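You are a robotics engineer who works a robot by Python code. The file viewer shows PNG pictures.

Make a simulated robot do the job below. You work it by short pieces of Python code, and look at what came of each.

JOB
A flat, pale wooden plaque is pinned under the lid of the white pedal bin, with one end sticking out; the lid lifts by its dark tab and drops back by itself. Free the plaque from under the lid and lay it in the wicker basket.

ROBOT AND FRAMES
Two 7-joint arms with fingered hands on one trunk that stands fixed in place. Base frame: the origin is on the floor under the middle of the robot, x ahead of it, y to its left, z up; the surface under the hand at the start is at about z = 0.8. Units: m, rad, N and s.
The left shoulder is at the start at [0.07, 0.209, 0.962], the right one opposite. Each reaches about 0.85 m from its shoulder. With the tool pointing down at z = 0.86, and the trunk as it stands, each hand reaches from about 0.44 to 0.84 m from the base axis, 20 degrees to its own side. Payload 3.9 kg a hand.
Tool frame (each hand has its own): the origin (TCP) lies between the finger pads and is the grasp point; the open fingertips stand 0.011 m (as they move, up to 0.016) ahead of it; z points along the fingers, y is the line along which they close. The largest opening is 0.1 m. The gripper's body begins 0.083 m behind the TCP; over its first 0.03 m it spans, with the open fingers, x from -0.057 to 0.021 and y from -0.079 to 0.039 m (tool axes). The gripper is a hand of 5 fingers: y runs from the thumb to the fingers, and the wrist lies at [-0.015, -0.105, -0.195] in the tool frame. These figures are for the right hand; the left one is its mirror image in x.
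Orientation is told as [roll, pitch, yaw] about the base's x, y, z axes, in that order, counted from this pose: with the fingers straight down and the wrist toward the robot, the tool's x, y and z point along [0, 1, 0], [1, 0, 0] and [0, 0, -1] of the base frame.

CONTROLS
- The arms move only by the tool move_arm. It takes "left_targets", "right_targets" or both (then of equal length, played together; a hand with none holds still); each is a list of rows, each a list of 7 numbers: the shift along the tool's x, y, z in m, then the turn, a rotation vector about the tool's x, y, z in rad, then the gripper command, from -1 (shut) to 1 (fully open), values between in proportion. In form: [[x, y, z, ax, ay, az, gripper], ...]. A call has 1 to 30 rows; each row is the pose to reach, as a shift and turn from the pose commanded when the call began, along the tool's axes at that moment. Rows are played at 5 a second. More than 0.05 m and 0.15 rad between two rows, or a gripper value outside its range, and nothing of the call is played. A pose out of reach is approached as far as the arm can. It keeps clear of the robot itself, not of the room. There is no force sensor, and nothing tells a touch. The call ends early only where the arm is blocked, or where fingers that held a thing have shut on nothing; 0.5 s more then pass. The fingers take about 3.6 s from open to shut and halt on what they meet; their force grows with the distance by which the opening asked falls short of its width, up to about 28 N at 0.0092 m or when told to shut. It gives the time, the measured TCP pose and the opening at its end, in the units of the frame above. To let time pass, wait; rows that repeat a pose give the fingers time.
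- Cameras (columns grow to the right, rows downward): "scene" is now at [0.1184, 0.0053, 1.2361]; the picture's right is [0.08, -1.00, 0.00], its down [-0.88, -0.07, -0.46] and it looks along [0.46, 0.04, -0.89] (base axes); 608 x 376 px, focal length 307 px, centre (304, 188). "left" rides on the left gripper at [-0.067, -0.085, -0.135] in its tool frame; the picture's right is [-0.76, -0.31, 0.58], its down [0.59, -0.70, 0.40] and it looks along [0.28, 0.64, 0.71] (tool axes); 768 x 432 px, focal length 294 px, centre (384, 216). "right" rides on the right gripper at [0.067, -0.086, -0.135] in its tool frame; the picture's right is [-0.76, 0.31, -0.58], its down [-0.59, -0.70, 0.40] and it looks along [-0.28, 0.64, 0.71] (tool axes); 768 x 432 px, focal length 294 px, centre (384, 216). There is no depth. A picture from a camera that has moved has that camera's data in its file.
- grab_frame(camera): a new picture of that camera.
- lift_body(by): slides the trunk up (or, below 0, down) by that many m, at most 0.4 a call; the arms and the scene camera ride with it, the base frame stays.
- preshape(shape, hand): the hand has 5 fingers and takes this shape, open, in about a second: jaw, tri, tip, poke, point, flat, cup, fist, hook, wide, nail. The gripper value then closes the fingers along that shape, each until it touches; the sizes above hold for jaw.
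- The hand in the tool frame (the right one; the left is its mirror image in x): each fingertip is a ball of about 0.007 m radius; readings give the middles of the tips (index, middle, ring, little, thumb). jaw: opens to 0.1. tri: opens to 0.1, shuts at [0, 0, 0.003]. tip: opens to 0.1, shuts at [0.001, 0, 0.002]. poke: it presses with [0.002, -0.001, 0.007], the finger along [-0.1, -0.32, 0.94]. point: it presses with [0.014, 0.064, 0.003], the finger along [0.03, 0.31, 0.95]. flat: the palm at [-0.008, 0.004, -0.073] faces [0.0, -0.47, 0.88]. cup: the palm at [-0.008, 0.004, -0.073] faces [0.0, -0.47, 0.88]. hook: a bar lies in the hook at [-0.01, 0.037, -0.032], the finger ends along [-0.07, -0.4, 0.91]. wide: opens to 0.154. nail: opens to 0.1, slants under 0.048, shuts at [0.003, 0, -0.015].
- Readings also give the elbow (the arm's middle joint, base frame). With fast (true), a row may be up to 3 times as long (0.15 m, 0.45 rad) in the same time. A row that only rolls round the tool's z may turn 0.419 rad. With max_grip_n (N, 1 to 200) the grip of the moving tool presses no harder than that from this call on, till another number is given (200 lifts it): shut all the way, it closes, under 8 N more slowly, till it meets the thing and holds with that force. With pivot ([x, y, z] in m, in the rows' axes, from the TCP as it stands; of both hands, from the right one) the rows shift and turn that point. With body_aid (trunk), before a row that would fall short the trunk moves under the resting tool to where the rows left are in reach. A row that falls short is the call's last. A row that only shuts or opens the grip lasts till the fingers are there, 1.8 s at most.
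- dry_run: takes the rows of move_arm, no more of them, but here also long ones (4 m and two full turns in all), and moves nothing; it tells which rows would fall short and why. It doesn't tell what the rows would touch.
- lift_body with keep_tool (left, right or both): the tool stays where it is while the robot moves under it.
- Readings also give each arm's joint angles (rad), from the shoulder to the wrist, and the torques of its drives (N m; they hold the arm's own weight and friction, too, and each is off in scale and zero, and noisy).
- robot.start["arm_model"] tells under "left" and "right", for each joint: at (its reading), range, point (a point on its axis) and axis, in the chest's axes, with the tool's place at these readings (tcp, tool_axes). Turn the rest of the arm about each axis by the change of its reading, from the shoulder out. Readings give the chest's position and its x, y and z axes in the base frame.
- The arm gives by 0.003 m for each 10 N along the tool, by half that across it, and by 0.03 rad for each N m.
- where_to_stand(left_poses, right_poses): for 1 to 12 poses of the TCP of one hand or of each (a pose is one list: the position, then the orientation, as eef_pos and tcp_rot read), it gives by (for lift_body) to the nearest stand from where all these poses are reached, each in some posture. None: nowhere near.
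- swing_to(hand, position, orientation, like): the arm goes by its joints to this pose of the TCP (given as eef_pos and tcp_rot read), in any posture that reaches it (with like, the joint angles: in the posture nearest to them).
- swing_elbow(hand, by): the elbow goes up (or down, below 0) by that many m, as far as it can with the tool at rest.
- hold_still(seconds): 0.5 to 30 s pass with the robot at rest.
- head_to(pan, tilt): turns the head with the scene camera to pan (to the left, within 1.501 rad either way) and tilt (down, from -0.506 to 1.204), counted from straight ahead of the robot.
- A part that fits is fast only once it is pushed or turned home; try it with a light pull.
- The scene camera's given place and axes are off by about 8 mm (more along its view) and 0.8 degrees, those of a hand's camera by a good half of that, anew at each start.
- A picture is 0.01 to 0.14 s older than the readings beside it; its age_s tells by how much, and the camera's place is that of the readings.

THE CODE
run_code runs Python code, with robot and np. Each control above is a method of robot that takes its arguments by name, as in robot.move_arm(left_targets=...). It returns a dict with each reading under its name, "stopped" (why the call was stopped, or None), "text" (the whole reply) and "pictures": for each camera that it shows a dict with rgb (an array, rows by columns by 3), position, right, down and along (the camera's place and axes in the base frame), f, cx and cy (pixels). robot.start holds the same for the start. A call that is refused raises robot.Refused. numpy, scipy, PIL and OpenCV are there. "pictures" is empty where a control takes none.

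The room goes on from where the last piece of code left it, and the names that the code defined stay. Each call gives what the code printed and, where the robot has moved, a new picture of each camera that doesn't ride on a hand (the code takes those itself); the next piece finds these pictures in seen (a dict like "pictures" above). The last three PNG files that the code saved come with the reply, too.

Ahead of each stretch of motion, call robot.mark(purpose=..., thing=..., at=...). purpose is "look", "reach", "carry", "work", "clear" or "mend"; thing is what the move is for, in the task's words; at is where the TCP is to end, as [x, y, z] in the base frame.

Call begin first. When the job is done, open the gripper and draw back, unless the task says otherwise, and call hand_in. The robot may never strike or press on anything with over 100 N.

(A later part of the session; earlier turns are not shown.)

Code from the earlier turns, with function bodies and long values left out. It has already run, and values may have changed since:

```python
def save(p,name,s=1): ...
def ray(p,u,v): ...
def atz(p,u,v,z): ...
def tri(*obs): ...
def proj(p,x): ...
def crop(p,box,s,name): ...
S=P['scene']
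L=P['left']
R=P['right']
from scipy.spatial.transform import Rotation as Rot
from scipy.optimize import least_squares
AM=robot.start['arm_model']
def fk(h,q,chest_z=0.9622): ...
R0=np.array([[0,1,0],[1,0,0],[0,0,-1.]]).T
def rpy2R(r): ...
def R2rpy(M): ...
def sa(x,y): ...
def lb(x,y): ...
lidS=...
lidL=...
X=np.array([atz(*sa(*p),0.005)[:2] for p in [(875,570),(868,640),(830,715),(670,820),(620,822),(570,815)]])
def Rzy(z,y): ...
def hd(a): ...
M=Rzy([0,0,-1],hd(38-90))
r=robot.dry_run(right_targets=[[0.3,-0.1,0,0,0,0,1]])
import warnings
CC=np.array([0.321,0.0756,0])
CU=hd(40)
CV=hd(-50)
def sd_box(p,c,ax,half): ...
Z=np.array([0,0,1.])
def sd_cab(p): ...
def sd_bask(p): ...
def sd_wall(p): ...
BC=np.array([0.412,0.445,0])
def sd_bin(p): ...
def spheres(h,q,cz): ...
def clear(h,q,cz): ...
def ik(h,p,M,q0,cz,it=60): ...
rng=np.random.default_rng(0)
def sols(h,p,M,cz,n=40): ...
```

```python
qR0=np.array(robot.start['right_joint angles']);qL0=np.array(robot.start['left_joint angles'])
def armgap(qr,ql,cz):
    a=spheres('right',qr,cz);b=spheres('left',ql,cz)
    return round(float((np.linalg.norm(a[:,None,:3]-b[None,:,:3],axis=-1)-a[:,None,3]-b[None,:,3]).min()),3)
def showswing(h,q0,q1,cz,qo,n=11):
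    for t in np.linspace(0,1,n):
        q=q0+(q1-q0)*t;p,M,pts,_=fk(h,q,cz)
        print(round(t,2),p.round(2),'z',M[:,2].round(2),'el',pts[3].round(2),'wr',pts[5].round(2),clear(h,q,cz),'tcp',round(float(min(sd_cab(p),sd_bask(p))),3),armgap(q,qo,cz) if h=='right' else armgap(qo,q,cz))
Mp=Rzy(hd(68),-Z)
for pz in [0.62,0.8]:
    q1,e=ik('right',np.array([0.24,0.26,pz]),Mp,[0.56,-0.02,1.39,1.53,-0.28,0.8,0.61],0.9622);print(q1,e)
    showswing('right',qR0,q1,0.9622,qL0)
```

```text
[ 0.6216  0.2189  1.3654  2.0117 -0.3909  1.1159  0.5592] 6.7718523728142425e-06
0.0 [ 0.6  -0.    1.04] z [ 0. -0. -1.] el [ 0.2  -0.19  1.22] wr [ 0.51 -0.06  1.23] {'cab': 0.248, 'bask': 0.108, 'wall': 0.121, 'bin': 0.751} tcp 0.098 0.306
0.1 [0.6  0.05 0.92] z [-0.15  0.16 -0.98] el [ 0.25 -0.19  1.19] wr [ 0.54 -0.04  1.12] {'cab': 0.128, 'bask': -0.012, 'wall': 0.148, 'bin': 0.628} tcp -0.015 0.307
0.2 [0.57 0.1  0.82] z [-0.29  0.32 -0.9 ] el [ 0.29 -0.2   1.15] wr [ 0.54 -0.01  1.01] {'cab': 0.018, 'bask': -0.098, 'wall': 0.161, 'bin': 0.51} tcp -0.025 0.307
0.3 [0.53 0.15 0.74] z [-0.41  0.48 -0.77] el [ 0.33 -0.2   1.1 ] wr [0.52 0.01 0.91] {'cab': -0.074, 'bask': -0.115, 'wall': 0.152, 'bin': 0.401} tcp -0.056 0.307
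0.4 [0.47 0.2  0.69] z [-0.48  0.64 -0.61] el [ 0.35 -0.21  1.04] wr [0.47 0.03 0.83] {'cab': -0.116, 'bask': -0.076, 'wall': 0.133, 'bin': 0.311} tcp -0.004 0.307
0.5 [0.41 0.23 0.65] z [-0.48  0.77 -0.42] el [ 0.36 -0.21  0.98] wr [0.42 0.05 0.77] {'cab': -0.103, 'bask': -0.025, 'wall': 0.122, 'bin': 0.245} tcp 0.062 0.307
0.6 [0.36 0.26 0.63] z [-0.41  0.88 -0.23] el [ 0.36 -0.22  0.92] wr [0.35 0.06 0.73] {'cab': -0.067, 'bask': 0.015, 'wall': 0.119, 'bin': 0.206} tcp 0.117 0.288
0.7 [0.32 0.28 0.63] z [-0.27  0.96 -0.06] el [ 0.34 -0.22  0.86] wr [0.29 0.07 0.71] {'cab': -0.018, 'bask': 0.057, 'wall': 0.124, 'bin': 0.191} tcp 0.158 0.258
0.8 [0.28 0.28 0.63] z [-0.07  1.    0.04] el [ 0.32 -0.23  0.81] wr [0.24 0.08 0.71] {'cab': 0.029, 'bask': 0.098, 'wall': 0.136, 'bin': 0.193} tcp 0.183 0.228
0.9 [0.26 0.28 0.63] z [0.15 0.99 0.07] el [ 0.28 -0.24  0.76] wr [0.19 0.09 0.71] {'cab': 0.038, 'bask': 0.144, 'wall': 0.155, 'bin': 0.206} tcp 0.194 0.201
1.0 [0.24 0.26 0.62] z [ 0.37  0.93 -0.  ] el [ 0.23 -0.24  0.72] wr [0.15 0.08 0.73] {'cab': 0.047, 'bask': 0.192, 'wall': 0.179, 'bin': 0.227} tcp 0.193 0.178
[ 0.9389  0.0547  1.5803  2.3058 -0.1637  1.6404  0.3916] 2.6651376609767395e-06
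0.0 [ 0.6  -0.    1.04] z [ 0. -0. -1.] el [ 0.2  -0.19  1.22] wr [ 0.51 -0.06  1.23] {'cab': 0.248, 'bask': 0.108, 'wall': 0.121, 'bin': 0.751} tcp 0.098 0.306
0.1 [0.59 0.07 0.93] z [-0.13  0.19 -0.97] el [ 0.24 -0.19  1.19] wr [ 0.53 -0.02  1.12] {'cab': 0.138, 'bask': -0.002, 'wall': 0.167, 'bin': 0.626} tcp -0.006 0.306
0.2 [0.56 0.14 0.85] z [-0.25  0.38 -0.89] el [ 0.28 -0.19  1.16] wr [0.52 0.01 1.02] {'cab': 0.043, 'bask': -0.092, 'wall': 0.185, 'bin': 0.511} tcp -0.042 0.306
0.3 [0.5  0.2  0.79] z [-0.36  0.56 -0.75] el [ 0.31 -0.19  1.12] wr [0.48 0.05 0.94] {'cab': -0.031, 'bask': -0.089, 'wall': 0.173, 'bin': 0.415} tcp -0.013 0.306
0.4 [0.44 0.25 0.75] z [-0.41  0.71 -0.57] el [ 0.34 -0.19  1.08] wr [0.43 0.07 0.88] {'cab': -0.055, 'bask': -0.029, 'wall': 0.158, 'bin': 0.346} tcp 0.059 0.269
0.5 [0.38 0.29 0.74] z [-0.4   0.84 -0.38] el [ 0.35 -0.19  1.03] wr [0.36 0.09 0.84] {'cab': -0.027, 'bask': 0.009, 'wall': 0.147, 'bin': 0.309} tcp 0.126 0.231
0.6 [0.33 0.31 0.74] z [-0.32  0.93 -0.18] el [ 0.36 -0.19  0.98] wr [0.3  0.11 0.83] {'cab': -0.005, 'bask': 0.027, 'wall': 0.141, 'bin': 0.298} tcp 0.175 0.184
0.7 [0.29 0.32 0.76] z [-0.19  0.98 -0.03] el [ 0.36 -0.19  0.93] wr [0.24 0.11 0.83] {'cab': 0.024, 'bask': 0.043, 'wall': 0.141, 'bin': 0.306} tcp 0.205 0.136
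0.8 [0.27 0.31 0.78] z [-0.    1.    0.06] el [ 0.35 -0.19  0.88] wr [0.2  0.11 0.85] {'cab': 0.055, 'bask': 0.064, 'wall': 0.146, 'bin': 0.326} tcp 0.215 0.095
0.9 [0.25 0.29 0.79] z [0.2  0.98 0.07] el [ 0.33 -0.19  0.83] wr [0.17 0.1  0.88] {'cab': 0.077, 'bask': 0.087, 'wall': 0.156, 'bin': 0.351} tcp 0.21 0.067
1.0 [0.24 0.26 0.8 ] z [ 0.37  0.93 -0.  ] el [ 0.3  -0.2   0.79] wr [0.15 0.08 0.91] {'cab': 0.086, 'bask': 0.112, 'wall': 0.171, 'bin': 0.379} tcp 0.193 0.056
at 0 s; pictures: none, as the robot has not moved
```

```python
from scipy.optimize import minimize
def rowsfor(p0,M0,poses,g):
    g=np.broadcast_to(g,len(poses))
    return [[float(v) for v in np.r_[M0.T@(np.array(p)-p0),Rot.from_matrix(M0.T@M).as_rotvec(),gg]] for (p,M),gg in zip(poses,g)]
pR=np.array(robot.start['right_eef_pos']);MR=rpy2R(robot.start['right_tcp_rot'])
Mp=Rzy(hd(75),-Z)
for pt in [[0.225,0.27,0.58],[0.19,0.27,0.58],[0.16,0.27,0.58],[0.16,0.33,0.58],[0.12,0.33,0.58]]:
    r=robot.dry_run(right_targets=rowsfor(pR,MR,[([0.40,0.25,1.02],Rzy([0,0.7,-0.7],[0.3,0.7,0.7])),([0.27,0.3,0.85],Rzy(hd(85),[0.7,0,-0.7])),([0.24,0.29,0.65],Mp),(pt,Mp)],1))
    print(pt,r['text'][:500])
    print(robot.where_to_stand(right_poses=[list(pt)+list(R2rpy(Mp))])['text'])
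q1,e=ik('right',np.array([0.225,0.27,0.58]),Mp,[0.56,-0.02,1.39,1.53,-0.28,0.8,0.61],0.9622);print(q1,e,clear('right',q1,0.9622))
def sd_body(p,cz):
    a=sd_box(p,np.array([0.01,0,cz-0.06]),np.eye(3),np.array([0.12,0.14,0.17]))
    b=np.linalg.norm(p[...,:2],axis=-1)-0.10
    return np.minimum(a,b)
SL=spheres('left',qL0,0.9622)
def margins(q,cz=0.9622):
    s=spheres('right',q,cz);p,M,_,_=fk('right',q,cz)
    ex=np.array([list(p+M@np.array(l))+[0.012] for l in [[0,-0.058,0],[0.005,0.056,0],[-0.043,0.054,-0.01]]])
    s=np.r_[s,ex];c=s[:,:3];r=s[:,3]
    return np.array([(sd_cab(c)-r).min(),(sd_bask(c)-r).min(),(sd_wall(c)-r).min(),(sd_body(c[8:],cz)-r[8:]).min()+0.03,(np.linalg.norm(c[:,None]-SL[None,:,:3],axis=-1)-r[:,None]-SL[None,:,3]).min()])
def cost(v):
    c=0
    for a,b in [(qR0,v),(v,q1)]:
        for t in np.linspace(0,1,9): c+=(np.maximum(0.075-margins(a+(b-a)*t),0)**2).sum()*3000
    rg=np.array(AM['right']['range'])
    return c+np.linalg.norm(v-qR0)+np.linalg.norm(v-q1)+100*(np.maximum(rg[:,0]+0.08-v,0)**2+np.maximum(v-rg[:,1]+0.08,0)**2).sum()
v0=(qR0+q1)/2;v0[3]+=0.5;v0[0]+=0.3
res=minimize(cost,v0,method='BFGS',options={'maxiter':60});qv=res.x;print(qv,res.fun)
showswing('right',qR0,qv,0.9622,qL0,7);showswing('right',qv,q1,0.9622,qL0,9)
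```

```text
[0.225, 0.27, 0.58] right hand would fall short: row 2, 3, 4 (row 2: the arm would meet the robot's body; short by 0.011 m and 0.105 rad; another posture of the arm reaches the last pose; with body_aid the robot looks for a place from which the rows are in reach)
right fingertips at the last pose, as now bent (base frame): [[0.231, 0.268, 0.524], [0.215, 0.276, 0.522], [0.198, 0.277, 0.522], [0.178, 0.261, 0.526], [0.225, 0.273, 0.637]]
by: 0.0
[0.19, 0.27, 0.58] right hand would fall short: row 2, 3, 4 (row 2: the arm would meet the robot's body; short by 0.011 m and 0.105 rad; another posture of the arm reaches the last pose; with body_aid the robot looks for a place from which the rows are in reach)
right fingertips at the last pose, as now bent (base frame): [[0.196, 0.268, 0.524], [0.18, 0.276, 0.522], [0.163, 0.277, 0.522], [0.143, 0.261, 0.526], [0.19, 0.273, 0.637]]
by: 0.0
[0.16, 0.27, 0.58] right hand would fall short: row 2, 3, 4 (row 2: the arm would meet the robot's body; short by 0.011 m and 0.105 rad; another posture of the arm reaches the last pose; with body_aid the robot looks for a place from which the rows are in reach)
right fingertips at the last pose, as now bent (base frame): [[0.166, 0.268, 0.524], [0.15, 0.276, 0.522], [0.133, 0.277, 0.522], [0.113, 0.261, 0.526], [0.16, 0.273, 0.637]]
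by: 0.0
[0.16, 0.33, 0.58] right hand would fall short: row 2, 3, 4 (row 2: the arm would meet the robot's body; short by 0.011 m and 0.105 rad; another posture of the arm reaches the last pose; with body_aid the robot looks for a place from which the rows are in reach)
right fingertips at the last pose, as now bent (base frame): [[0.165, 0.328, 0.524], [0.15, 0.336, 0.522], [0.133, 0.337, 0.522], [0.113, 0.321, 0.526], [0.16, 0.333, 0.637]]
by: 0.0
[0.12, 0.33, 0.58] right hand would fall short: row 2, 3, 4 (row 2: the arm would meet the robot's body; short by 0.011 m and 0.105 rad; another posture of the arm reaches the last pose; with body_aid the robot looks for a place from which the rows are in reach)
right fingertips at the last pose, as now bent (base frame): [[0.126, 0.328, 0.524], [0.11, 0.336, 0.522], [0.093, 0.337, 0.522], [0.073, 0.321, 0.526], [0.12, 0.333, 0.637]]
by: 0.0
[ 0.6166  0.215   1.3255  1.8962 -0.2956  0.9009  0.5529] 1.2366086248407201e-06 {'cab': 0.051, 'bask': 0.198, 'wall': 0.181, 'bin': 0.201}
[ 2.3648  0.3164  1.7374  2.2245  2.8206 -0.5667 -1.7192] 54.57233643389292
0.0 [ 0.6  -0.    1.04] z [ 0. -0. -1.] el [ 0.2  -0.19  1.22] wr [ 0.51 -0.06  1.23] {'cab': 0.248, 'bask': 0.108, 'wall': 0.121, 'bin': 0.751} tcp 0.098 0.306
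0.17 [0.5  0.14 1.01] z [-0.28  0.32 -0.91] el [ 0.21 -0.2   1.21] wr [ 0.49 -0.01  1.17] {'cab': 0.208, 'bask': 0.068, 'wall': 0.204, 'bin': 0.65} tcp 0.068 0.258
0.33 [0.39 0.23 1.04] z [-0.53  0.53 -0.66] el [ 0.23 -0.21  1.21] wr [0.44 0.04 1.14] {'cab': 0.232, 'bask': 0.098, 'wall': 0.21, 'bin': 0.646} tcp 0.142 0.198
0.5 [0.29 0.28 1.11] z [-0.7   0.64 -0.34] el [ 0.24 -0.22  1.2 ] wr [0.38 0.07 1.12] {'cab': 0.272, 'bask': 0.145, 'wall': 0.192, 'bin': 0.691} tcp 0.261 0.118
0.67 [0.22 0.28 1.17] z [-0.75  0.66 -0.04] el [ 0.25 -0.24  1.19] wr [0.31 0.09 1.12] {'cab': 0.272, 'bask': 0.182, 'wall': 0.174, 'bin': 0.722} tcp 0.354 0.087
0.83 [0.16 0.27 1.21] z [-0.75  0.64  0.16] el [ 0.26 -0.25  1.18] wr [0.24 0.08 1.13] {'cab': 0.292, 'bask': 0.229, 'wall': 0.156, 'bin': 0.742} tcp 0.424 0.105
1.0 [0.1  0.24 1.22] z [-0.75  0.62  0.24] el [ 0.27 -0.27  1.17] wr [0.17 0.05 1.14] {'cab': 0.325, 'bask': 0.26, 'wall': 0.138, 'bin': 0.773} tcp 0.477 0.125
0.0 [0.1  0.24 1.22] z [-0.75  0.62  0.24] el [ 0.27 -0.27  1.17] wr [0.17 0.05 1.14] {'cab': 0.325, 'bask': 0.26, 'wall': 0.138, 'bin': 0.773} tcp 0.477 0.125
0.12 [0.14 0.25 1.18] z [-0.77  0.57  0.3 ] el [ 0.31 -0.27  1.12] wr [0.23 0.06 1.11] {'cab': 0.275, 'bask': 0.195, 'wall': 0.114, 'bin': 0.729} tcp 0.416 0.095
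0.25 [0.19 0.27 1.11] z [-0.74  0.58  0.34] el [ 0.34 -0.26  1.06] wr [0.27 0.07 1.06] {'cab': 0.217, 'bask': 0.128, 'wall': 0.098, 'bin': 0.654} tcp 0.346 0.077
0.38 [0.23 0.28 1.03] z [-0.67  0.66  0.35] el [ 0.35 -0.26  1.  ] wr [0.3  0.07 1.  ] {'cab': 0.152, 'bask': 0.069, 'wall': 0.09, 'bin': 0.561} tcp 0.28 0.09
0.5 [0.25 0.29 0.93] z [-0.56  0.76  0.32] el [ 0.36 -0.26  0.94] wr [0.31 0.08 0.93] {'cab': 0.083, 'bask': 0.043, 'wall': 0.091, 'bin': 0.46} tcp 0.243 0.127
0.62 [0.27 0.3  0.83] z [-0.4   0.88  0.26] el [ 0.34 -0.25  0.88] wr [0.3  0.08 0.86] {'cab': 0.016, 'bask': 0.053, 'wall': 0.101, 'bin': 0.361} tcp 0.206 0.16
0.75 [0.27 0.3  0.73] z [-0.21  0.96  0.16] el [ 0.32 -0.25  0.82] wr [0.27 0.08 0.79] {'cab': 0.002, 'bask': 0.08, 'wall': 0.121, 'bin': 0.276} tcp 0.203 0.189
0.88 [0.25 0.29 0.64] z [0.02 1.   0.07] el [ 0.28 -0.25  0.77] wr [0.22 0.09 0.73] {'cab': 0.031, 'bask': 0.134, 'wall': 0.148, 'bin': 0.218} tcp 0.204 0.201
1.0 [0.22 0.27 0.58] z [ 0.26  0.97 -0.  ] el [ 0.23 -0.24  0.72] wr [0.16 0.09 0.69] {'cab': 0.051, 'bask': 0.198, 'wall': 0.181, 'bin': 0.201} tcp 0.211 0.214
at 0 s; pictures: scene
```

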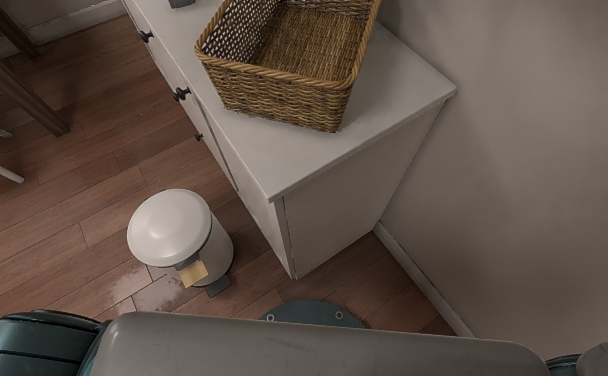

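```python
from scipy.interpolate import CubicSpline,PchipInterpolator
from scipy.spatial.transform import Slerp
def wristpath(W,qa,qb,cz,n=80,h='right'):
    W=np.array(W);s=np.r_[0,np.cumsum(np.linalg.norm(np.diff(W,axis=0),axis=1))];s/=s[-1]
    cs=CubicSpline(s,W,bc_type='natural');Q=[];x=qa[:4].copy()
    for t in np.linspace(0,1,n):
        qn=qa+(qb-qa)*t
        f=lambda x:np.r_[(fk(h,np.r_[x,qn[4:]],cz)[2][5]-cs(t))*100,(x[1]-qn[1])*1.0,(x-qn[:4])*0.1]
        x=least_squares(f,x).x;Q.append(np.r_[x,qn[4:]])
    return np.array(Q)
def resample(poses,dl=0.04,da=0.125,ease=True):
    ps=np.array([p for p,M in poses]);rs=Rot.from_matrix(np.array([M for p,M in poses]))
    d=np.maximum(np.linalg.norm(np.diff(ps,axis=0),axis=1)/dl,(rs[:-1].inv()*rs[1:]).magnitude()/da)+1e-9
    s=np.r_[0,np.cumsum(d)];n=int(np.ceil(s[-1]+(1.3 if ease else 0)))
    w=np.ones(n)
    if ease and n>=4: w[0]=0.55;w[-2]=0.75;w[-1]=0.4
    t=np.minimum(np.cumsum(w)/w.sum()*s[-1],s[-1]);sl=Slerp(s,rs)
    return [(np.array([np.interp(x,s,ps[:,k]) for k in range(3)]),sl(x).as_matrix()) for x in t]
w0=fk('right',qR0)[2][5];w1=fk('right',q1)[2][5]
Q=wristpath([w0,[0.39,0.04,1.17],[0.27,0.095,1.03],[0.215,0.105,0.88],[0.19,0.10,0.77],w1],qR0,q1,0.9622)
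for q in Q[::6]:
    p,M,pts,_=fk('right',q);print(q.round(2),p.round(2),'el',pts[3].round(2),'wr',pts[5].round(2),margins(q).round(3))
path=resample([fk('right',q)[:2] for q in Q]);print(len(path))
print(robot.dry_run(right_targets=rowsfor(pR,MR,path,1))['text'])
Mg=Rzy(hd(70),-Z)
print(robot.dry_run(right_targets=rowsfor(pR,MR,path+[([0.27,0.333,0.55],Mg),([0.19,0.29,0.56],Rzy(hd(85),-Z))],1))['text'])
```

```text
[ 2.78 -0.04  0.4   1.28  0.21 -1.02  0.2 ] [ 0.6  -0.    1.04] el [ 0.2  -0.19  1.22] wr [ 0.51 -0.06  1.23] [0.226 0.086 0.118 0.145 0.306]
[ 2.86 -0.02  0.52  1.45  0.17 -0.87  0.23] [0.56 0.06 1.03] el [ 0.18 -0.19  1.23] wr [ 0.47 -0.02  1.22] [0.213 0.073 0.191 0.133 0.273]
[ 2.9   0.    0.64  1.58  0.14 -0.73  0.25] [0.51 0.11 1.02] el [ 0.16 -0.19  1.24] wr [0.43 0.01 1.2 ] [0.198 0.058 0.254 0.127 0.235]
[ 2.91  0.02  0.76  1.71  0.1  -0.58  0.28] [0.46 0.16 1.  ] el [ 0.16 -0.2   1.24] wr [0.39 0.04 1.17] [0.18  0.053 0.265 0.125 0.213]
[ 2.88  0.04  0.89  1.83  0.06 -0.44  0.31] [0.4  0.2  0.97] el [ 0.16 -0.2   1.24] wr [0.35 0.06 1.14] [0.16  0.025 0.259 0.126 0.201]
[ 2.8   0.07  1.02  1.94  0.02 -0.29  0.33] [0.34 0.24 0.94] el [ 0.18 -0.2   1.23] wr [0.32 0.08 1.1 ] [0.146 0.071 0.242 0.134 0.147]
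[ 2.6   0.09  1.16  2.04 -0.02 -0.14  0.36] [0.26 0.26 0.92] el [ 0.23 -0.21  1.2 ] wr [0.29 0.09 1.06] [0.166 0.133 0.209 0.1   0.089]
[ 2.23  0.11  1.33  2.11 -0.06  0.    0.39] [0.18 0.29 0.92] el [ 0.3  -0.21  1.13] wr [0.26 0.1  1.01] [0.167 0.142 0.158 0.081 0.016]
[ 1.69  0.11  1.5   2.14 -0.1   0.15  0.41] [0.14 0.3  0.96] el [ 0.36 -0.21  0.99] wr [0.24 0.1  0.96] [ 0.128  0.061  0.124  0.076 -0.03 ]
[ 1.32  0.1   1.52  2.15 -0.13  0.29  0.44] [0.16 0.31 0.94] el [ 0.35 -0.21  0.89] wr [0.22 0.1  0.9 ] [ 0.078  0.061  0.132  0.066 -0.01 ]
[ 1.04  0.11  1.49  2.12 -0.17  0.44  0.47] [0.19 0.32 0.88] el [ 0.32 -0.21  0.81] wr [0.21 0.1  0.85] [0.053 0.088 0.148 0.061 0.047]
[ 0.85  0.15  1.45  2.06 -0.21  0.59  0.49] [0.22 0.32 0.8 ] el [ 0.28 -0.22  0.77] wr [0.2 0.1 0.8] [0.062 0.121 0.162 0.05  0.124]
[ 0.73  0.18  1.39  1.99 -0.25  0.73  0.52] [0.23 0.31 0.7 ] el [ 0.26 -0.23  0.74] wr [0.18 0.1  0.74] [0.058 0.157 0.171 0.035 0.167]
[ 0.63  0.21  1.33  1.91 -0.29  0.88  0.55] [0.23 0.28 0.6 ] el [ 0.24 -0.24  0.73] wr [0.16 0.09 0.69] [0.052 0.191 0.18  0.034 0.207]
36
Traceback (most recent call last):
  File "code8", line 24, in <module>
    print(robot.dry_run(right_targets=rowsfor(pR,MR,path,1))['text'])
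          ~~~~~~~~~~~~~^^^^^^^^^^^^^^^^^^^^^^^^^^^^^^^^^^^^^
Refused: the rows must be a list of 1 to 30 entries
at 0 s; pictures: none, as the robot has not moved
```

```python
WR=np.array([-0.015,-0.105,-0.195])
def wpath(W,Ma,Mb,n=100,rot=lambda t:t,wr=WR):
    W=np.array(W);s=np.r_[0,np.cumsum(np.linalg.norm(np.diff(W,axis=0),axis=1))];s/=s[-1]
    cs=CubicSpline(s,W,bc_type='natural');sl=Slerp([0,1],Rot.from_matrix([Ma,Mb]));o=[]
    for t in np.linspace(0,1,n):
        M=sl(np.clip(rot(t),0,1)).as_matrix();o.append((cs(t)-M@wr,M))
    return o
def track(h,path,q,cz):
    o=[]
    for p,M in path:
        q,e=ik(h,np.array(p),M,q,cz);o.append((q,e))
    return o
print(Rot.from_matrix(Mp@MR.T).as_rotvec())
dense=wpath([pR+MR@WR,[0.39,0.04,1.19],[0.28,0.09,1.06],[0.22,0.105,0.89],[0.19,0.10,0.77],w1],MR,Mp,rot=lambda t:1-(1-t)**1.3)
path=resample(dense,0.046,0.138);print(len(path))
for (p,M),(q,e) in list(zip(dense,track('right',dense,qR0,0.9622)))[::6]:
    pts=fk('right',q)[2];print(q.round(2),round(e,4),p.round(2),'el',pts[3].round(2),'wr',pts[5].round(2),margins(q).round(3))
print(robot.dry_run(right_targets=rowsfor(pR,MR,path,1))['text'])
Mg=Rzy(hd(70),-Z)
print(robot.dry_run(right_targets=rowsfor(pR,MR,path[1::2]+[path[-1],([0.27,0.333,0.55],Mg),([0.19,0.29,0.56],Rzy(hd(85),-Z))],1))['text'])
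```

```text
[ 1.1985  1.4483 -1.7093]
21
[ 2.78 -0.04  0.4   1.27  0.21 -1.02  0.2 ] 0.0 [ 0.6  -0.    1.04] el [ 0.2  -0.19  1.22] wr [ 0.51 -0.06  1.23] [0.225 0.085 0.117 0.145 0.306]
[ 2.88 -0.09  0.42  1.4   0.31 -1.03  0.41] 0.0 [0.55 0.04 1.03] el [ 0.17 -0.17  1.23] wr [ 0.48 -0.03  1.23] [0.212 0.072 0.17  0.116 0.275]
[ 2.96 -0.11  0.49  1.51  0.35 -1.03  0.65] 0.0 [0.51 0.08 1.02] el [ 0.15 -0.16  1.24] wr [ 0.44 -0.    1.22] [0.196 0.056 0.221 0.096 0.236]
[ 2.96 -0.03  0.66  1.6   0.2  -1.01  0.99] 0.0001 [0.46 0.11 1.  ] el [ 0.15 -0.18  1.24] wr [0.41 0.03 1.2 ] [0.174 0.034 0.27  0.108 0.205]
[ 2.96  0.    0.77  1.7   0.14 -0.95  1.27] 0.0001 [0.42 0.15 0.99] el [ 0.14 -0.19  1.24] wr [0.38 0.05 1.18] [0.148 0.008 0.278 0.111 0.187]
[ 2.96  0.01  0.86  1.81  0.11 -0.85  1.48] 0.0001 [0.38 0.17 0.97] el [ 0.14 -0.19  1.24] wr [0.35 0.06 1.16] [0.118 0.021 0.279 0.107 0.182]
[ 2.96 -0.    0.92  1.91  0.1  -0.71  1.65] 0.0001 [0.35 0.2  0.94] el [ 0.14 -0.18  1.24] wr [0.32 0.08 1.12] [0.086 0.044 0.284 0.098 0.162]
[ 2.96 -0.05  0.97  2.    0.13 -0.54  1.75] 0.0002 [0.32 0.22 0.91] el [ 0.14 -0.17  1.24] wr [0.29 0.09 1.09] [0.075 0.08  0.294 0.085 0.138]
[ 2.94 -0.1   1.01  2.07  0.18 -0.36  1.81] 0.0002 [0.3  0.24 0.88] el [ 0.14 -0.15  1.24] wr [0.27 0.09 1.05] [0.07  0.111 0.305 0.076 0.126]
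[ 2.88 -0.17  1.05  2.12  0.22 -0.17  1.84] 0.0001 [0.28 0.25 0.85] el [ 0.16 -0.14  1.23] wr [0.25 0.1  1.  ] [0.072 0.137 0.31  0.075 0.108]
[ 2.78 -0.23  1.07  2.14  0.24  0.03  1.85] 0.0001 [0.27 0.26 0.81] el [ 0.18 -0.12  1.21] wr [0.24 0.1  0.96] [0.077 0.133 0.31  0.074 0.096]
[ 2.63 -0.3   1.07  2.15  0.22  0.24  1.85] 0.0001 [0.26 0.27 0.78] el [ 0.21 -0.1   1.19] wr [0.23 0.1  0.92] [0.087 0.136 0.302 0.08  0.091]
[ 2.45 -0.36  1.04  2.13  0.14  0.44  1.86] 0.0002 [0.26 0.28 0.75] el [ 0.25 -0.08  1.15] wr [0.22 0.11 0.88] [0.078 0.14  0.292 0.07  0.096]
[ 2.24 -0.39  0.99  2.1   0.06  0.62  1.83] 0.0 [0.25 0.28 0.71] el [ 0.28 -0.08  1.11] wr [0.21 0.1  0.83] [0.056 0.126 0.275 0.059 0.112]
[ 1.99 -0.39  0.92  2.05 -0.05  0.77  1.78] 0.0002 [0.25 0.28 0.67] el [ 0.31 -0.08  1.05] wr [0.2  0.1  0.79] [0.05  0.087 0.255 0.048 0.134]
[ 1.78 -0.39  0.84  2.   -0.19  0.89  1.78] 0.0002 [0.24 0.28 0.64] el [ 0.33 -0.08  1.  ] wr [0.18 0.1  0.75] [0.047 0.061 0.245 0.036 0.16 ]
[ 1.6  -0.39  0.75  1.93 -0.33  0.98  1.81] 0.0002 [0.23 0.27 0.6 ] el [ 0.33 -0.08  0.95] wr [0.17 0.09 0.71] [0.043 0.051 0.242 0.029 0.188]
right hand would fall short: row 15 (row 15: the arm would meet the robot's body; short by 0.011 m and 0.052 rad; another posture of the arm reaches the last pose; with body_aid the robot looks for a place from which the rows are in reach)
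right fingertips at the last pose, as now bent (base frame): [[0.231, 0.268, 0.524], [0.215, 0.277, 0.522], [0.198, 0.277, 0.522], [0.178, 0.261, 0.526], [0.225, 0.273, 0.637]]
right hand would fall short: row 8 (row 8: the arm would meet the robot's body; short by 0.044 m and 0.192 rad; another posture of the arm reaches the last pose; with body_aid the robot looks for a place from which the rows are in reach)
right fingertips at the last pose, as now bent (base frame): [[0.196, 0.289, 0.504], [0.179, 0.295, 0.502], [0.162, 0.292, 0.502], [0.145, 0.273, 0.506], [0.19, 0.293, 0.617]]
at 0 s; pictures: scene
```

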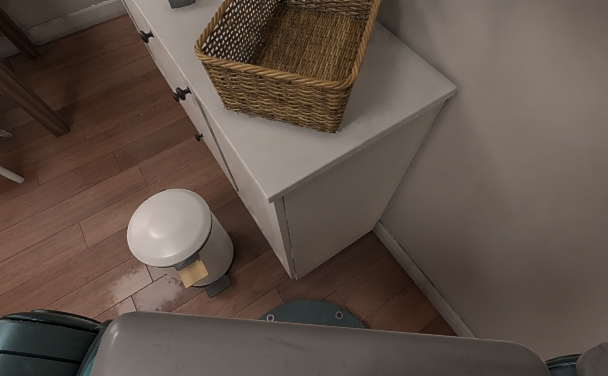

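```python
def tpath(Pts,Ms,n=100,ts=None):
    Pts=np.array(Pts,float);s=np.r_[0,np.cumsum(np.linalg.norm(np.diff(Pts,axis=0),axis=1)+1e-6)];s/=s[-1]
    cs=CubicSpline(s,Pts,bc_type='natural')
    if ts is None: ts=[0,1] if len(Ms)==2 else s
    sl=Slerp(ts,Rot.from_matrix(Ms))
    return [(cs(t),sl(np.clip(t,ts[0],ts[-1])).as_matrix()) for t in np.linspace(0,1,n)]
SLp=Slerp([0,1],Rot.from_matrix([MR,Mp]))
for pe,fr in [([0.31,0.25,0.97],0.55),([0.29,0.26,0.95],0.65),([0.27,0.27,0.93],0.7),([0.25,0.27,0.9],0.75),([0.26,0.27,1.0],0.75)]:
    dense=tpath([pR,[0.45,0.15,1.035],pe],[MR,SLp(fr).as_matrix()])
    path=resample(dense,0.044,0.135)
    tr=track('right',dense,qR0,0.9622);qe=tr[-1][0]
    print(pe,len(path),qe.round(2),np.min([margins(q) for q,e in tr],axis=0).round(3),robot.dry_run(right_targets=rowsfor(pR,MR,path,1))['text'].split('\n')[0])
    showswing('right',qe,q1,0.9622,qL0,9)
```

```text
[0.31, 0.25, 0.97] 12 [ 2.96 -0.02  1.06  1.86  0.12 -0.72  2.  ] [0.137 0.036 0.117 0.08  0.124] every row is in reach
0.0 [0.31 0.25 0.97] z [-0.3   0.78 -0.55] el [ 0.14 -0.18  1.24] wr [0.28 0.11 1.14] {'cab': 0.148, 'bask': 0.103, 'wall': 0.292, 'bin': 0.554} tcp 0.179 0.155
0.12 [0.31 0.28 0.94] z [-0.43  0.83 -0.35] el [ 0.21 -0.19  1.21] wr [0.32 0.11 1.08] {'cab': 0.121, 'bask': 0.099, 'wall': 0.236, 'bin': 0.503} tcp 0.185 0.16
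0.25 [0.31 0.3  0.91] z [-0.48  0.87 -0.14] el [ 0.28 -0.19  1.16] wr [0.34 0.11 1.02] {'cab': 0.105, 'bask': 0.09, 'wall': 0.187, 'bin': 0.458} tcp 0.192 0.167
0.38 [0.32 0.31 0.88] z [-0.44  0.9   0.05] el [ 0.33 -0.2   1.09] wr [0.35 0.11 0.95] {'cab': 0.08, 'bask': 0.056, 'wall': 0.15, 'bin': 0.414} tcp 0.195 0.177
0.5 [0.32 0.32 0.84] z [-0.33  0.92  0.19] el [ 0.36 -0.21  1.01] wr [0.34 0.1  0.88] {'cab': 0.034, 'bask': 0.02, 'wall': 0.127, 'bin': 0.366} tcp 0.187 0.189
0.62 [0.33 0.32 0.78] z [-0.18  0.95  0.27] el [ 0.36 -0.22  0.93] wr [0.31 0.1  0.82] {'cab': -0.016, 'bask': 0.032, 'wall': 0.119, 'bin': 0.313} tcp 0.183 0.198
0.75 [0.31 0.31 0.72] z [-0.    0.96  0.26] el [ 0.34 -0.23  0.85] wr [0.28 0.1  0.76] {'cab': -0.008, 'bask': 0.064, 'wall': 0.126, 'bin': 0.256} tcp 0.183 0.204
0.88 [0.28 0.29 0.65] z [0.16 0.97 0.17] el [ 0.29 -0.23  0.78] wr [0.22 0.09 0.72] {'cab': 0.021, 'bask': 0.12, 'wall': 0.148, 'bin': 0.209} tcp 0.191 0.209
1.0 [0.22 0.27 0.58] z [ 0.26  0.97 -0.  ] el [ 0.23 -0.24  0.72] wr [0.16 0.09 0.69] {'cab': 0.051, 'bask': 0.198, 'wall': 0.181, 'bin': 0.201} tcp 0.211 0.214
[0.29, 0.26, 0.95] 14 [ 2.96 -0.02  1.09  1.98  0.14 -0.52  2.15] [0.132 0.034 0.117 0.076 0.111] every row is in reach
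0.0 [0.29 0.26 0.95] z [-0.22  0.89 -0.41] el [ 0.14 -0.18  1.24] wr [0.26 0.1  1.11] {'cab': 0.136, 'bask': 0.131, 'wall': 0.292, 'bin': 0.526} tcp 0.198 0.123
0.12 [0.29 0.28 0.93] z [-0.34  0.91 -0.23] el [ 0.21 -0.19  1.21] wr [0.29 0.11 1.06] {'cab': 0.126, 'bask': 0.128, 'wall': 0.236, 'bin': 0.489} tcp 0.207 0.13
0.25 [0.29 0.3  0.91] z [-0.38  0.92 -0.04] el [ 0.28 -0.19  1.16] wr [0.31 0.1  1.01] {'cab': 0.113, 'bask': 0.103, 'wall': 0.187, 'bin': 0.454} tcp 0.211 0.14
0.38 [0.3  0.31 0.88] z [-0.34  0.93  0.12] el [ 0.33 -0.2   1.09] wr [0.32 0.1  0.95] {'cab': 0.092, 'bask': 0.067, 'wall': 0.15, 'bin': 0.417} tcp 0.208 0.155
0.5 [0.31 0.32 0.84] z [-0.24  0.94  0.24] el [ 0.36 -0.21  1.01] wr [0.32 0.1  0.89] {'cab': 0.043, 'bask': 0.031, 'wall': 0.126, 'bin': 0.373} tcp 0.195 0.17
0.62 [0.32 0.32 0.79] z [-0.1   0.95  0.29] el [ 0.36 -0.22  0.93] wr [0.3  0.1  0.83] {'cab': -0.007, 'bask': 0.039, 'wall': 0.118, 'bin': 0.321} tcp 0.185 0.185
0.75 [0.31 0.31 0.73] z [0.05 0.96 0.27] el [ 0.34 -0.23  0.85] wr [0.27 0.1  0.77] {'cab': -0.001, 'bask': 0.068, 'wall': 0.126, 'bin': 0.263} tcp 0.184 0.195
0.88 [0.28 0.29 0.65] z [0.18 0.97 0.17] el [ 0.29 -0.23  0.78] wr [0.22 0.09 0.72] {'cab': 0.021, 'bask': 0.12, 'wall': 0.148, 'bin': 0.213} tcp 0.191 0.204
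1.0 [0.22 0.27 0.58] z [ 0.26  0.97 -0.  ] el [ 0.23 -0.24  0.72] wr [0.16 0.09 0.69] {'cab': 0.051, 'bask': 0.198, 'wall': 0.181, 'bin': 0.201} tcp 0.211 0.214
[0.27, 0.27, 0.93] 15 [ 2.96 -0.05  1.13  2.05  0.12 -0.37  2.25] [0.129 0.033 0.117 0.065 0.094] every row is in reach
0.0 [0.27 0.27 0.93] z [-0.17  0.92 -0.34] el [ 0.14 -0.17  1.24] wr [0.24 0.11 1.08] {'cab': 0.135, 'bask': 0.159, 'wall': 0.299, 'bin': 0.503} tcp 0.22 0.094
0.12 [0.27 0.29 0.92] z [-0.29  0.94 -0.17] el [ 0.21 -0.18  1.21] wr [0.27 0.11 1.04] {'cab': 0.139, 'bask': 0.149, 'wall': 0.242, 'bin': 0.477} tcp 0.232 0.102
0.25 [0.27 0.31 0.91] z [-0.33  0.94  0.01] el [ 0.28 -0.19  1.16] wr [0.29 0.11 1.  ] {'cab': 0.128, 'bask': 0.114, 'wall': 0.193, 'bin': 0.452} tcp 0.233 0.115
0.38 [0.29 0.32 0.89] z [-0.29  0.94  0.17] el [ 0.33 -0.2   1.09] wr [0.3  0.11 0.95] {'cab': 0.101, 'bask': 0.082, 'wall': 0.154, 'bin': 0.422} tcp 0.226 0.133
0.5 [0.3  0.32 0.85] z [-0.19  0.94  0.27] el [ 0.36 -0.21  1.01] wr [0.3  0.1  0.89] {'cab': 0.052, 'bask': 0.04, 'wall': 0.13, 'bin': 0.382} tcp 0.208 0.153
0.62 [0.31 0.32 0.8 ] z [-0.06  0.95  0.31] el [ 0.36 -0.22  0.93] wr [0.29 0.1  0.83] {'cab': 0.002, 'bask': 0.043, 'wall': 0.121, 'bin': 0.33} tcp 0.191 0.171
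0.75 [0.31 0.31 0.73] z [0.08 0.96 0.28] el [ 0.34 -0.22  0.85] wr [0.26 0.1  0.78] {'cab': 0.003, 'bask': 0.068, 'wall': 0.127, 'bin': 0.27} tcp 0.186 0.186
0.88 [0.28 0.29 0.66] z [0.2  0.97 0.17] el [ 0.29 -0.23  0.78] wr [0.22 0.09 0.73] {'cab': 0.021, 'bask': 0.12, 'wall': 0.148, 'bin': 0.217} tcp 0.191 0.199
1.0 [0.22 0.27 0.58] z [ 0.26  0.97 -0.  ] el [ 0.23 -0.24  0.72] wr [0.16 0.09 0.69] {'cab': 0.051, 'bask': 0.198, 'wall': 0.181, 'bin': 0.201} tcp 0.211 0.214
[0.25, 0.27, 0.9] 16 [ 2.96 -0.08  1.17  2.15  0.13 -0.17  2.29] [0.118 0.032 0.117 0.055 0.068] every row is in reach
0.0 [0.25 0.27 0.9 ] z [-0.12  0.96 -0.27] el [ 0.13 -0.16  1.24] wr [0.22 0.1  1.04] {'cab': 0.129, 'bask': 0.172, 'wall': 0.308, 'bin': 0.474} tcp 0.219 0.068
0.12 [0.24 0.29 0.9 ] z [-0.23  0.97 -0.11] el [ 0.21 -0.17  1.21] wr [0.24 0.11 1.02] {'cab': 0.14, 'bask': 0.152, 'wall': 0.25, 'bin': 0.46} tcp 0.24 0.074
0.25 [0.25 0.31 0.9 ] z [-0.27  0.96  0.06] el [ 0.28 -0.18  1.16] wr [0.26 0.11 0.98] {'cab': 0.139, 'bask': 0.128, 'wall': 0.199, 'bin': 0.445} tcp 0.248 0.088
0.38 [0.26 0.32 0.89] z [-0.23  0.95  0.2 ] el [ 0.33 -0.19  1.09] wr [0.27 0.11 0.94] {'cab': 0.107, 'bask': 0.094, 'wall': 0.16, 'bin': 0.423} tcp 0.241 0.109
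0.5 [0.29 0.32 0.86] z [-0.14  0.95  0.29] el [ 0.36 -0.2   1.01] wr [0.28 0.11 0.89] {'cab': 0.061, 'bask': 0.047, 'wall': 0.134, 'bin': 0.388} tcp 0.221 0.131
0.62 [0.3  0.32 0.81] z [-0.01  0.95  0.32] el [ 0.36 -0.21  0.93] wr [0.27 0.1  0.84] {'cab': 0.015, 'bask': 0.045, 'wall': 0.124, 'bin': 0.339} tcp 0.2 0.155
0.75 [0.3  0.31 0.74] z [0.11 0.95 0.28] el [ 0.34 -0.22  0.85] wr [0.25 0.1  0.79] {'cab': 0.011, 'bask': 0.069, 'wall': 0.129, 'bin': 0.278} tcp 0.191 0.174
0.88 [0.28 0.29 0.66] z [0.21 0.96 0.17] el [ 0.29 -0.23  0.78] wr [0.22 0.09 0.73] {'cab': 0.023, 'bask': 0.119, 'wall': 0.149, 'bin': 0.221} tcp 0.193 0.194
1.0 [0.22 0.27 0.58] z [ 0.26  0.97 -0.  ] el [ 0.23 -0.24  0.72] wr [0.16 0.09 0.69] {'cab': 0.051, 'bask': 0.198, 'wall': 0.181, 'bin': 0.201} tcp 0.211 0.214
[0.26, 0.27, 1.0] 16 [ 2.96  0.08  1.22  1.99 -0.02 -0.53  2.6 ] [0.161 0.039 0.117 0.073 0.095] every row is in reach
0.0 [0.26 0.27 1.  ] z [-0.12  0.96 -0.27] el [ 0.13 -0.21  1.24] wr [0.23 0.1  1.14] {'cab': 0.19, 'bask': 0.179, 'wall': 0.272, 'bin': 0.569} tcp 0.238 0.095
0.12 [0.27 0.29 0.98] z [-0.25  0.96 -0.1 ] el [ 0.21 -0.21  1.21] wr [0.27 0.1  1.1 ] {'cab': 0.178, 'bask': 0.163, 'wall': 0.218, 'bin': 0.538} tcp 0.231 0.109
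0.25 [0.29 0.31 0.96] z [-0.28  0.96  0.09] el [ 0.28 -0.22  1.16] wr [0.31 0.1  1.04] {'cab': 0.156, 'bask': 0.123, 'wall': 0.172, 'bin': 0.504} tcp 0.217 0.129
0.38 [0.31 0.31 0.93] z [-0.24  0.94  0.24] el [ 0.33 -0.22  1.1 ] wr [0.33 0.1  0.98] {'cab': 0.121, 'bask': 0.067, 'wall': 0.137, 'bin': 0.463} tcp 0.201 0.15
0.5 [0.33 0.32 0.88] z [-0.14  0.93  0.34] el [ 0.35 -0.22  1.02] wr [0.33 0.1  0.91] {'cab': 0.064, 'bask': 0.031, 'wall': 0.116, 'bin': 0.41} tcp 0.185 0.171
0.62 [0.34 0.31 0.82] z [-0.01  0.93  0.37] el [ 0.36 -0.23  0.93] wr [0.31 0.09 0.84] {'cab': 0.0, 'bask': 0.034, 'wall': 0.11, 'bin': 0.346} tcp 0.169 0.188
0.75 [0.33 0.3  0.74] z [0.13 0.94 0.31] el [ 0.34 -0.23  0.85] wr [0.28 0.09 0.78] {'cab': -0.011, 'bask': 0.064, 'wall': 0.121, 'bin': 0.275} tcp 0.167 0.198
0.88 [0.29 0.29 0.66] z [0.23 0.96 0.19] el [ 0.29 -0.24  0.78] wr [0.23 0.09 0.72] {'cab': 0.011, 'bask': 0.12, 'wall': 0.145, 'bin': 0.215} tcp 0.181 0.206
1.0 [0.22 0.27 0.58] z [ 0.26  0.97 -0.  ] el [ 0.23 -0.24  0.72] wr [0.16 0.09 0.69] {'cab': 0.051, 'bask': 0.198, 'wall': 0.181, 'bin': 0.201} tcp 0.211 0.214
at 0 s; pictures: scene
```

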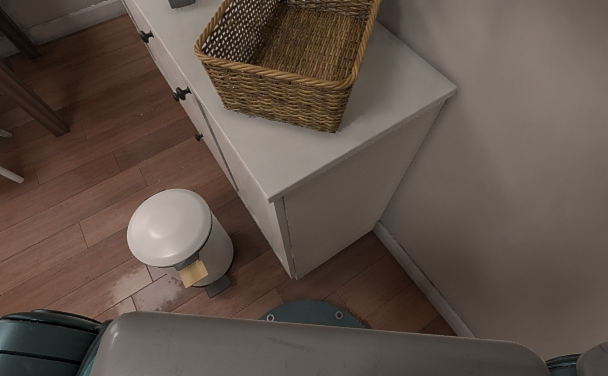

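```python
last=robot.start
def st(r,hs=('left','right')):
    global last
    last=r
    print('t',r['time'],'stopped',r['stopped'],'chest',r['chest position'])
    for h in hs:
        q=np.array(r[h+'_joint angles'])
        print(h,r[h+'_eef_pos'],r[h+'_tcp_rot'],'open',r[h+'_opening'],'q',q,'el',r[h+'_elbow'],clear(h,q,r['chest position'][2]))
def pose(h): return np.array(last[h+'_eef_pos']),rpy2R(last[h+'_tcp_rot'])
def qq(h): return np.array(last[h+'_joint angles'])
def czn(): return last['chest position'][2]
dense=tpath([pR,[0.45,0.15,1.045],[0.30,0.25,0.98]],[MR,SLp(0.55).as_matrix()])
path=resample(dense,0.042,0.13)
rows=rowsfor(pR,MR,path,np.linspace(1,0.3,len(path)))
print(robot.dry_run(right_targets=rows)['text'].split('\n')[0])
robot.mark(purpose='reach',thing='wooden plaque',at=[0.27,0.333,0.345])
r=robot.move_arm(right_targets=rows);st(r);print(r['text'])
for wz,wx in [(0.9,0.215),(0.85,0.205)]:
    Mv=Rzy(hd(82),-Z)
    pv=np.array([wx,0.10,wz])-Mv@WR
    qv,e=ik('right',pv,Mv,[1.04,0.15,1.49,2.15,-0.17,1.2,0.47],czn());print(pv,qv,e)
    showswing('right',qq('right'),qv,czn(),qq('left'),9)
```

```text
every row is in reach
t 3.1 stopped None chest [0.0004, -0.0007, 0.9621]
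left [0.3943, 0.45, 1.153] [-0.001, -0.001, 0.448] open 0.0998 q [2.957 1.257 1.152 1.538 0.456 2.597 2.615] el [0.0997, 0.4737, 1.0742] {'cab': 0.272, 'bask': 0.346, 'wall': 0.588, 'bin': 0.585}
right [0.2997, 0.2507, 0.9783] [0.734, 0.748, -0.285] open 0.0644 q [ 2.847  0.058  1.171  1.866 -0.152 -0.77   2.253] el [0.1666, -0.1966, 1.2365] {'cab': 0.158, 'bask': 0.114, 'wall': 0.257, 'bin': 0.563}
time: 3.1
left_eef_pos: [0.3943, 0.45, 1.153]
left_tcp_rot: [-0.001, -0.001, 0.448]
left_opening: 0.0998
left_shape: jaw
left_fingertips: [[-0.0055, 0.0551, -0.0004], [0.0109, 0.0577, 0.0044], [0.0278, 0.0587, -0.0004], [0.0429, 0.0536, -0.0205], [-0.0001, -0.0581, 0.0029]]
left_joint angles: [2.957, 1.257, 1.152, 1.538, 0.456, 2.597, 2.615]
left_joint torques: [6.3, -12.34, 5.39, -0.95, -0.34, -0.52, 0.01]
left_elbow: [0.0997, 0.4737, 1.0742]
right_eef_pos: [0.2997, 0.2507, 0.9783]
right_tcp_rot: [0.734, 0.748, -0.285]
right_opening: 0.0644
right_shape: jaw
right_fingertips: [[0.0055, 0.0382, 0.004], [-0.0113, 0.038, 0.0036], [-0.0269, 0.0411, 0.0018], [-0.0422, 0.0409, -0.0153], [0.0008, -0.0364, 0.0029]]
right_joint angles: [2.847, 0.058, 1.171, 1.866, -0.152, -0.77, 2.253]
right_joint torques: [6.19, 9.21, 3.98, -8.08, 0.01, 0.34, -0.09]
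right_elbow: [0.1666, -0.1966, 1.2365]
right joints allow a turn about the tool's z of: [1.047, -0.698]
trunk travel left (down, up): [-0.604, 0.236]
chest position: [0.0004, -0.0007, 0.9621]
chest axes: [[1.0, 0.0, 0.0], [0.0, 1.0, 0.0], [0.0, 0.0, 1.0]]
head pan, tilt: [0.079, 1.091]
[0.257 0.291 0.795] [1.1248 0.1079 1.5908 2.1689 0.3114 1.2025 0.3481] 9.480939732448007e-06
0.0 [0.3  0.25 0.98] z [-0.3   0.78 -0.55] el [ 0.17 -0.2   1.24] wr [0.27 0.11 1.15] {'cab': 0.158, 'bask': 0.114, 'wall': 0.257, 'bin': 0.563} tcp 0.19 0.149
0.12 [0.27 0.29 0.96] z [-0.47  0.83 -0.31] el [ 0.22 -0.2   1.21] wr [0.29 0.11 1.1 ] {'cab': 0.161, 'bask': 0.143, 'wall': 0.221, 'bin': 0.527} tcp 0.23 0.125
0.25 [0.25 0.31 0.96] z [-0.53  0.85 -0.05] el [ 0.27 -0.2   1.17] wr [0.29 0.12 1.06] {'cab': 0.174, 'bask': 0.156, 'wall': 0.189, 'bin': 0.51} tcp 0.258 0.109
0.38 [0.25 0.33 0.97] z [-0.47  0.87  0.16] el [ 0.31 -0.2   1.13] wr [0.29 0.12 1.02] {'cab': 0.173, 'bask': 0.132, 'wall': 0.162, 'bin': 0.5} tcp 0.267 0.1
0.5 [0.26 0.34 0.96] z [-0.34  0.89  0.31] el [ 0.34 -0.2   1.07] wr [0.28 0.12 0.98] {'cab': 0.144, 'bask': 0.095, 'wall': 0.142, 'bin': 0.487} tcp 0.26 0.099
0.62 [0.27 0.33 0.94] z [-0.17  0.91  0.37] el [ 0.36 -0.21  1.02] wr [0.26 0.11 0.95] {'cab': 0.12, 'bask': 0.06, 'wall': 0.13, 'bin': 0.463} tcp 0.244 0.1
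0.75 [0.29 0.33 0.9 ] z [-0.    0.95  0.32] el [ 0.36 -0.21  0.96] wr [0.25 0.11 0.93] {'cab': 0.098, 'bask': 0.047, 'wall': 0.126, 'bin': 0.429} tcp 0.23 0.096
0.88 [0.28 0.31 0.85] z [0.11 0.98 0.19] el [ 0.35 -0.21  0.89] wr [0.23 0.11 0.91] {'cab': 0.081, 'bask': 0.058, 'wall': 0.129, 'bin': 0.391} tcp 0.212 0.092
1.0 [0.26 0.29 0.79] z [ 0.14  0.99 -0.  ] el [ 0.33 -0.21  0.84] wr [0.22 0.1  0.9 ] {'cab': 0.072, 'bask': 0.076, 'wall': 0.141, 'bin': 0.361} tcp 0.206 0.088
[0.247 0.291 0.745] [1.0394 0.1256 1.485  2.1362 0.1919 1.1214 0.3939] 1.7739691467751302e-06
0.0 [0.3  0.25 0.98] z [-0.3   0.78 -0.55] el [ 0.17 -0.2   1.24] wr [0.27 0.11 1.15] {'cab': 0.158, 'bask': 0.114, 'wall': 0.257, 'bin': 0.563} tcp 0.19 0.149
0.12 [0.27 0.28 0.96] z [-0.47  0.82 -0.32] el [ 0.22 -0.2   1.21] wr [0.29 0.11 1.1 ] {'cab': 0.153, 'bask': 0.135, 'wall': 0.218, 'bin': 0.522} tcp 0.221 0.132
0.25 [0.26 0.31 0.95] z [-0.52  0.85 -0.07] el [ 0.27 -0.2   1.17] wr [0.3  0.11 1.05] {'cab': 0.157, 'bask': 0.141, 'wall': 0.184, 'bin': 0.498} tcp 0.243 0.121
0.38 [0.26 0.32 0.94] z [-0.47  0.87  0.14] el [ 0.31 -0.21  1.12] wr [0.3  0.11 1.  ] {'cab': 0.152, 'bask': 0.113, 'wall': 0.157, 'bin': 0.479} tcp 0.25 0.116
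0.5 [0.27 0.33 0.93] z [-0.35  0.89  0.28] el [ 0.34 -0.21  1.06] wr [0.29 0.11 0.96] {'cab': 0.118, 'bask': 0.075, 'wall': 0.137, 'bin': 0.457} tcp 0.245 0.117
0.62 [0.28 0.33 0.9 ] z [-0.18  0.92  0.34] el [ 0.36 -0.21  1.  ] wr [0.28 0.11 0.92] {'cab': 0.087, 'bask': 0.048, 'wall': 0.125, 'bin': 0.427} tcp 0.234 0.118
0.75 [0.29 0.32 0.86] z [-0.02  0.95  0.31] el [ 0.36 -0.21  0.93] wr [0.25 0.11 0.89] {'cab': 0.063, 'bask': 0.048, 'wall': 0.123, 'bin': 0.388} tcp 0.218 0.115
0.88 [0.28 0.31 0.8 ] z [0.1  0.98 0.18] el [ 0.35 -0.21  0.87] wr [0.23 0.1  0.87] {'cab': 0.05, 'bask': 0.064, 'wall': 0.13, 'bin': 0.346} tcp 0.207 0.111
1.0 [0.25 0.29 0.74] z [ 0.14  0.99 -0.  ] el [ 0.32 -0.22  0.81] wr [0.21 0.1  0.85] {'cab': 0.049, 'bask': 0.09, 'wall': 0.145, 'bin': 0.317} tcp 0.213 0.104
at 3 s; pictures: scene
```

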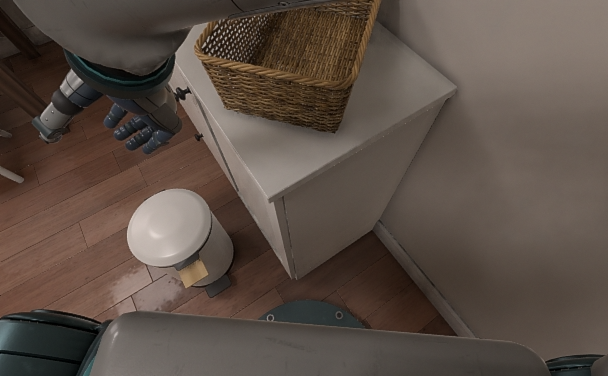

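```python
R1=robot.grab_frame(camera='right')['pictures']['right'];save(R1,'a.png',2)
Mv=Rzy(hd(82),-Z);pv=np.array([0.21,0.10,0.87])-Mv@WR
qv,e=ik('right',pv,Mv,[1.04,0.15,1.49,2.15,-0.17,1.2,0.47],czn());print(pv,qv,e)
q_mid=qq('right').copy();pose_mid=pose('right')
rp=R2rpy(Mv);print(rp,np.abs(rpy2R(rp)-Mv).max())
r=robot.swing_to(hand='right',position=[float(x) for x in pv],orientation=[float(x) for x in rp],like=[float(x) for x in qv]);st(r)
print(pose('right')[1],Mv)
R2=robot.grab_frame(camera='right')['pictures']['right'];save(R2,'b.png',2)
```

```text
[0.252 0.291 0.765] [1.0745 0.1203 1.5269 2.1511 0.2422 1.1522 0.3741] 2.874915495463876e-06
[1.7104 1.5708 0.    ] 1.6653345369377348e-16
t 6.7 stopped None chest [0.0004, -0.0007, 0.9625]
left [0.3943, 0.45, 1.1531] [-0.001, -0.001, 0.448] open 0.0998 q [2.957 1.258 1.152 1.539 0.456 2.597 2.615] el [0.1027, 0.4765, 1.0728] {'cab': 0.272, 'bask': 0.346, 'wall': 0.588, 'bin': 0.586}
right [0.2504, 0.2903, 0.7652] [0.848, 1.567, -0.863] open 0.0655 q [1.089 0.122 1.518 2.155 0.244 1.147 0.387] el [0.3275, -0.2148, 0.8285] {'cab': 0.056, 'bask': 0.084, 'wall': 0.141, 'bin': 0.334}
[[ 0.9902  0.0025  0.1397]
 [-0.1397 -0.0029  0.9902]
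 [ 0.0028 -1.     -0.0025]] [[ 0.9903 -0.      0.1392]
 [-0.1392 -0.      0.9903]
 [ 0.     -1.      0.    ]]
at 7 s; pictures: scene, a.png, b.png
```

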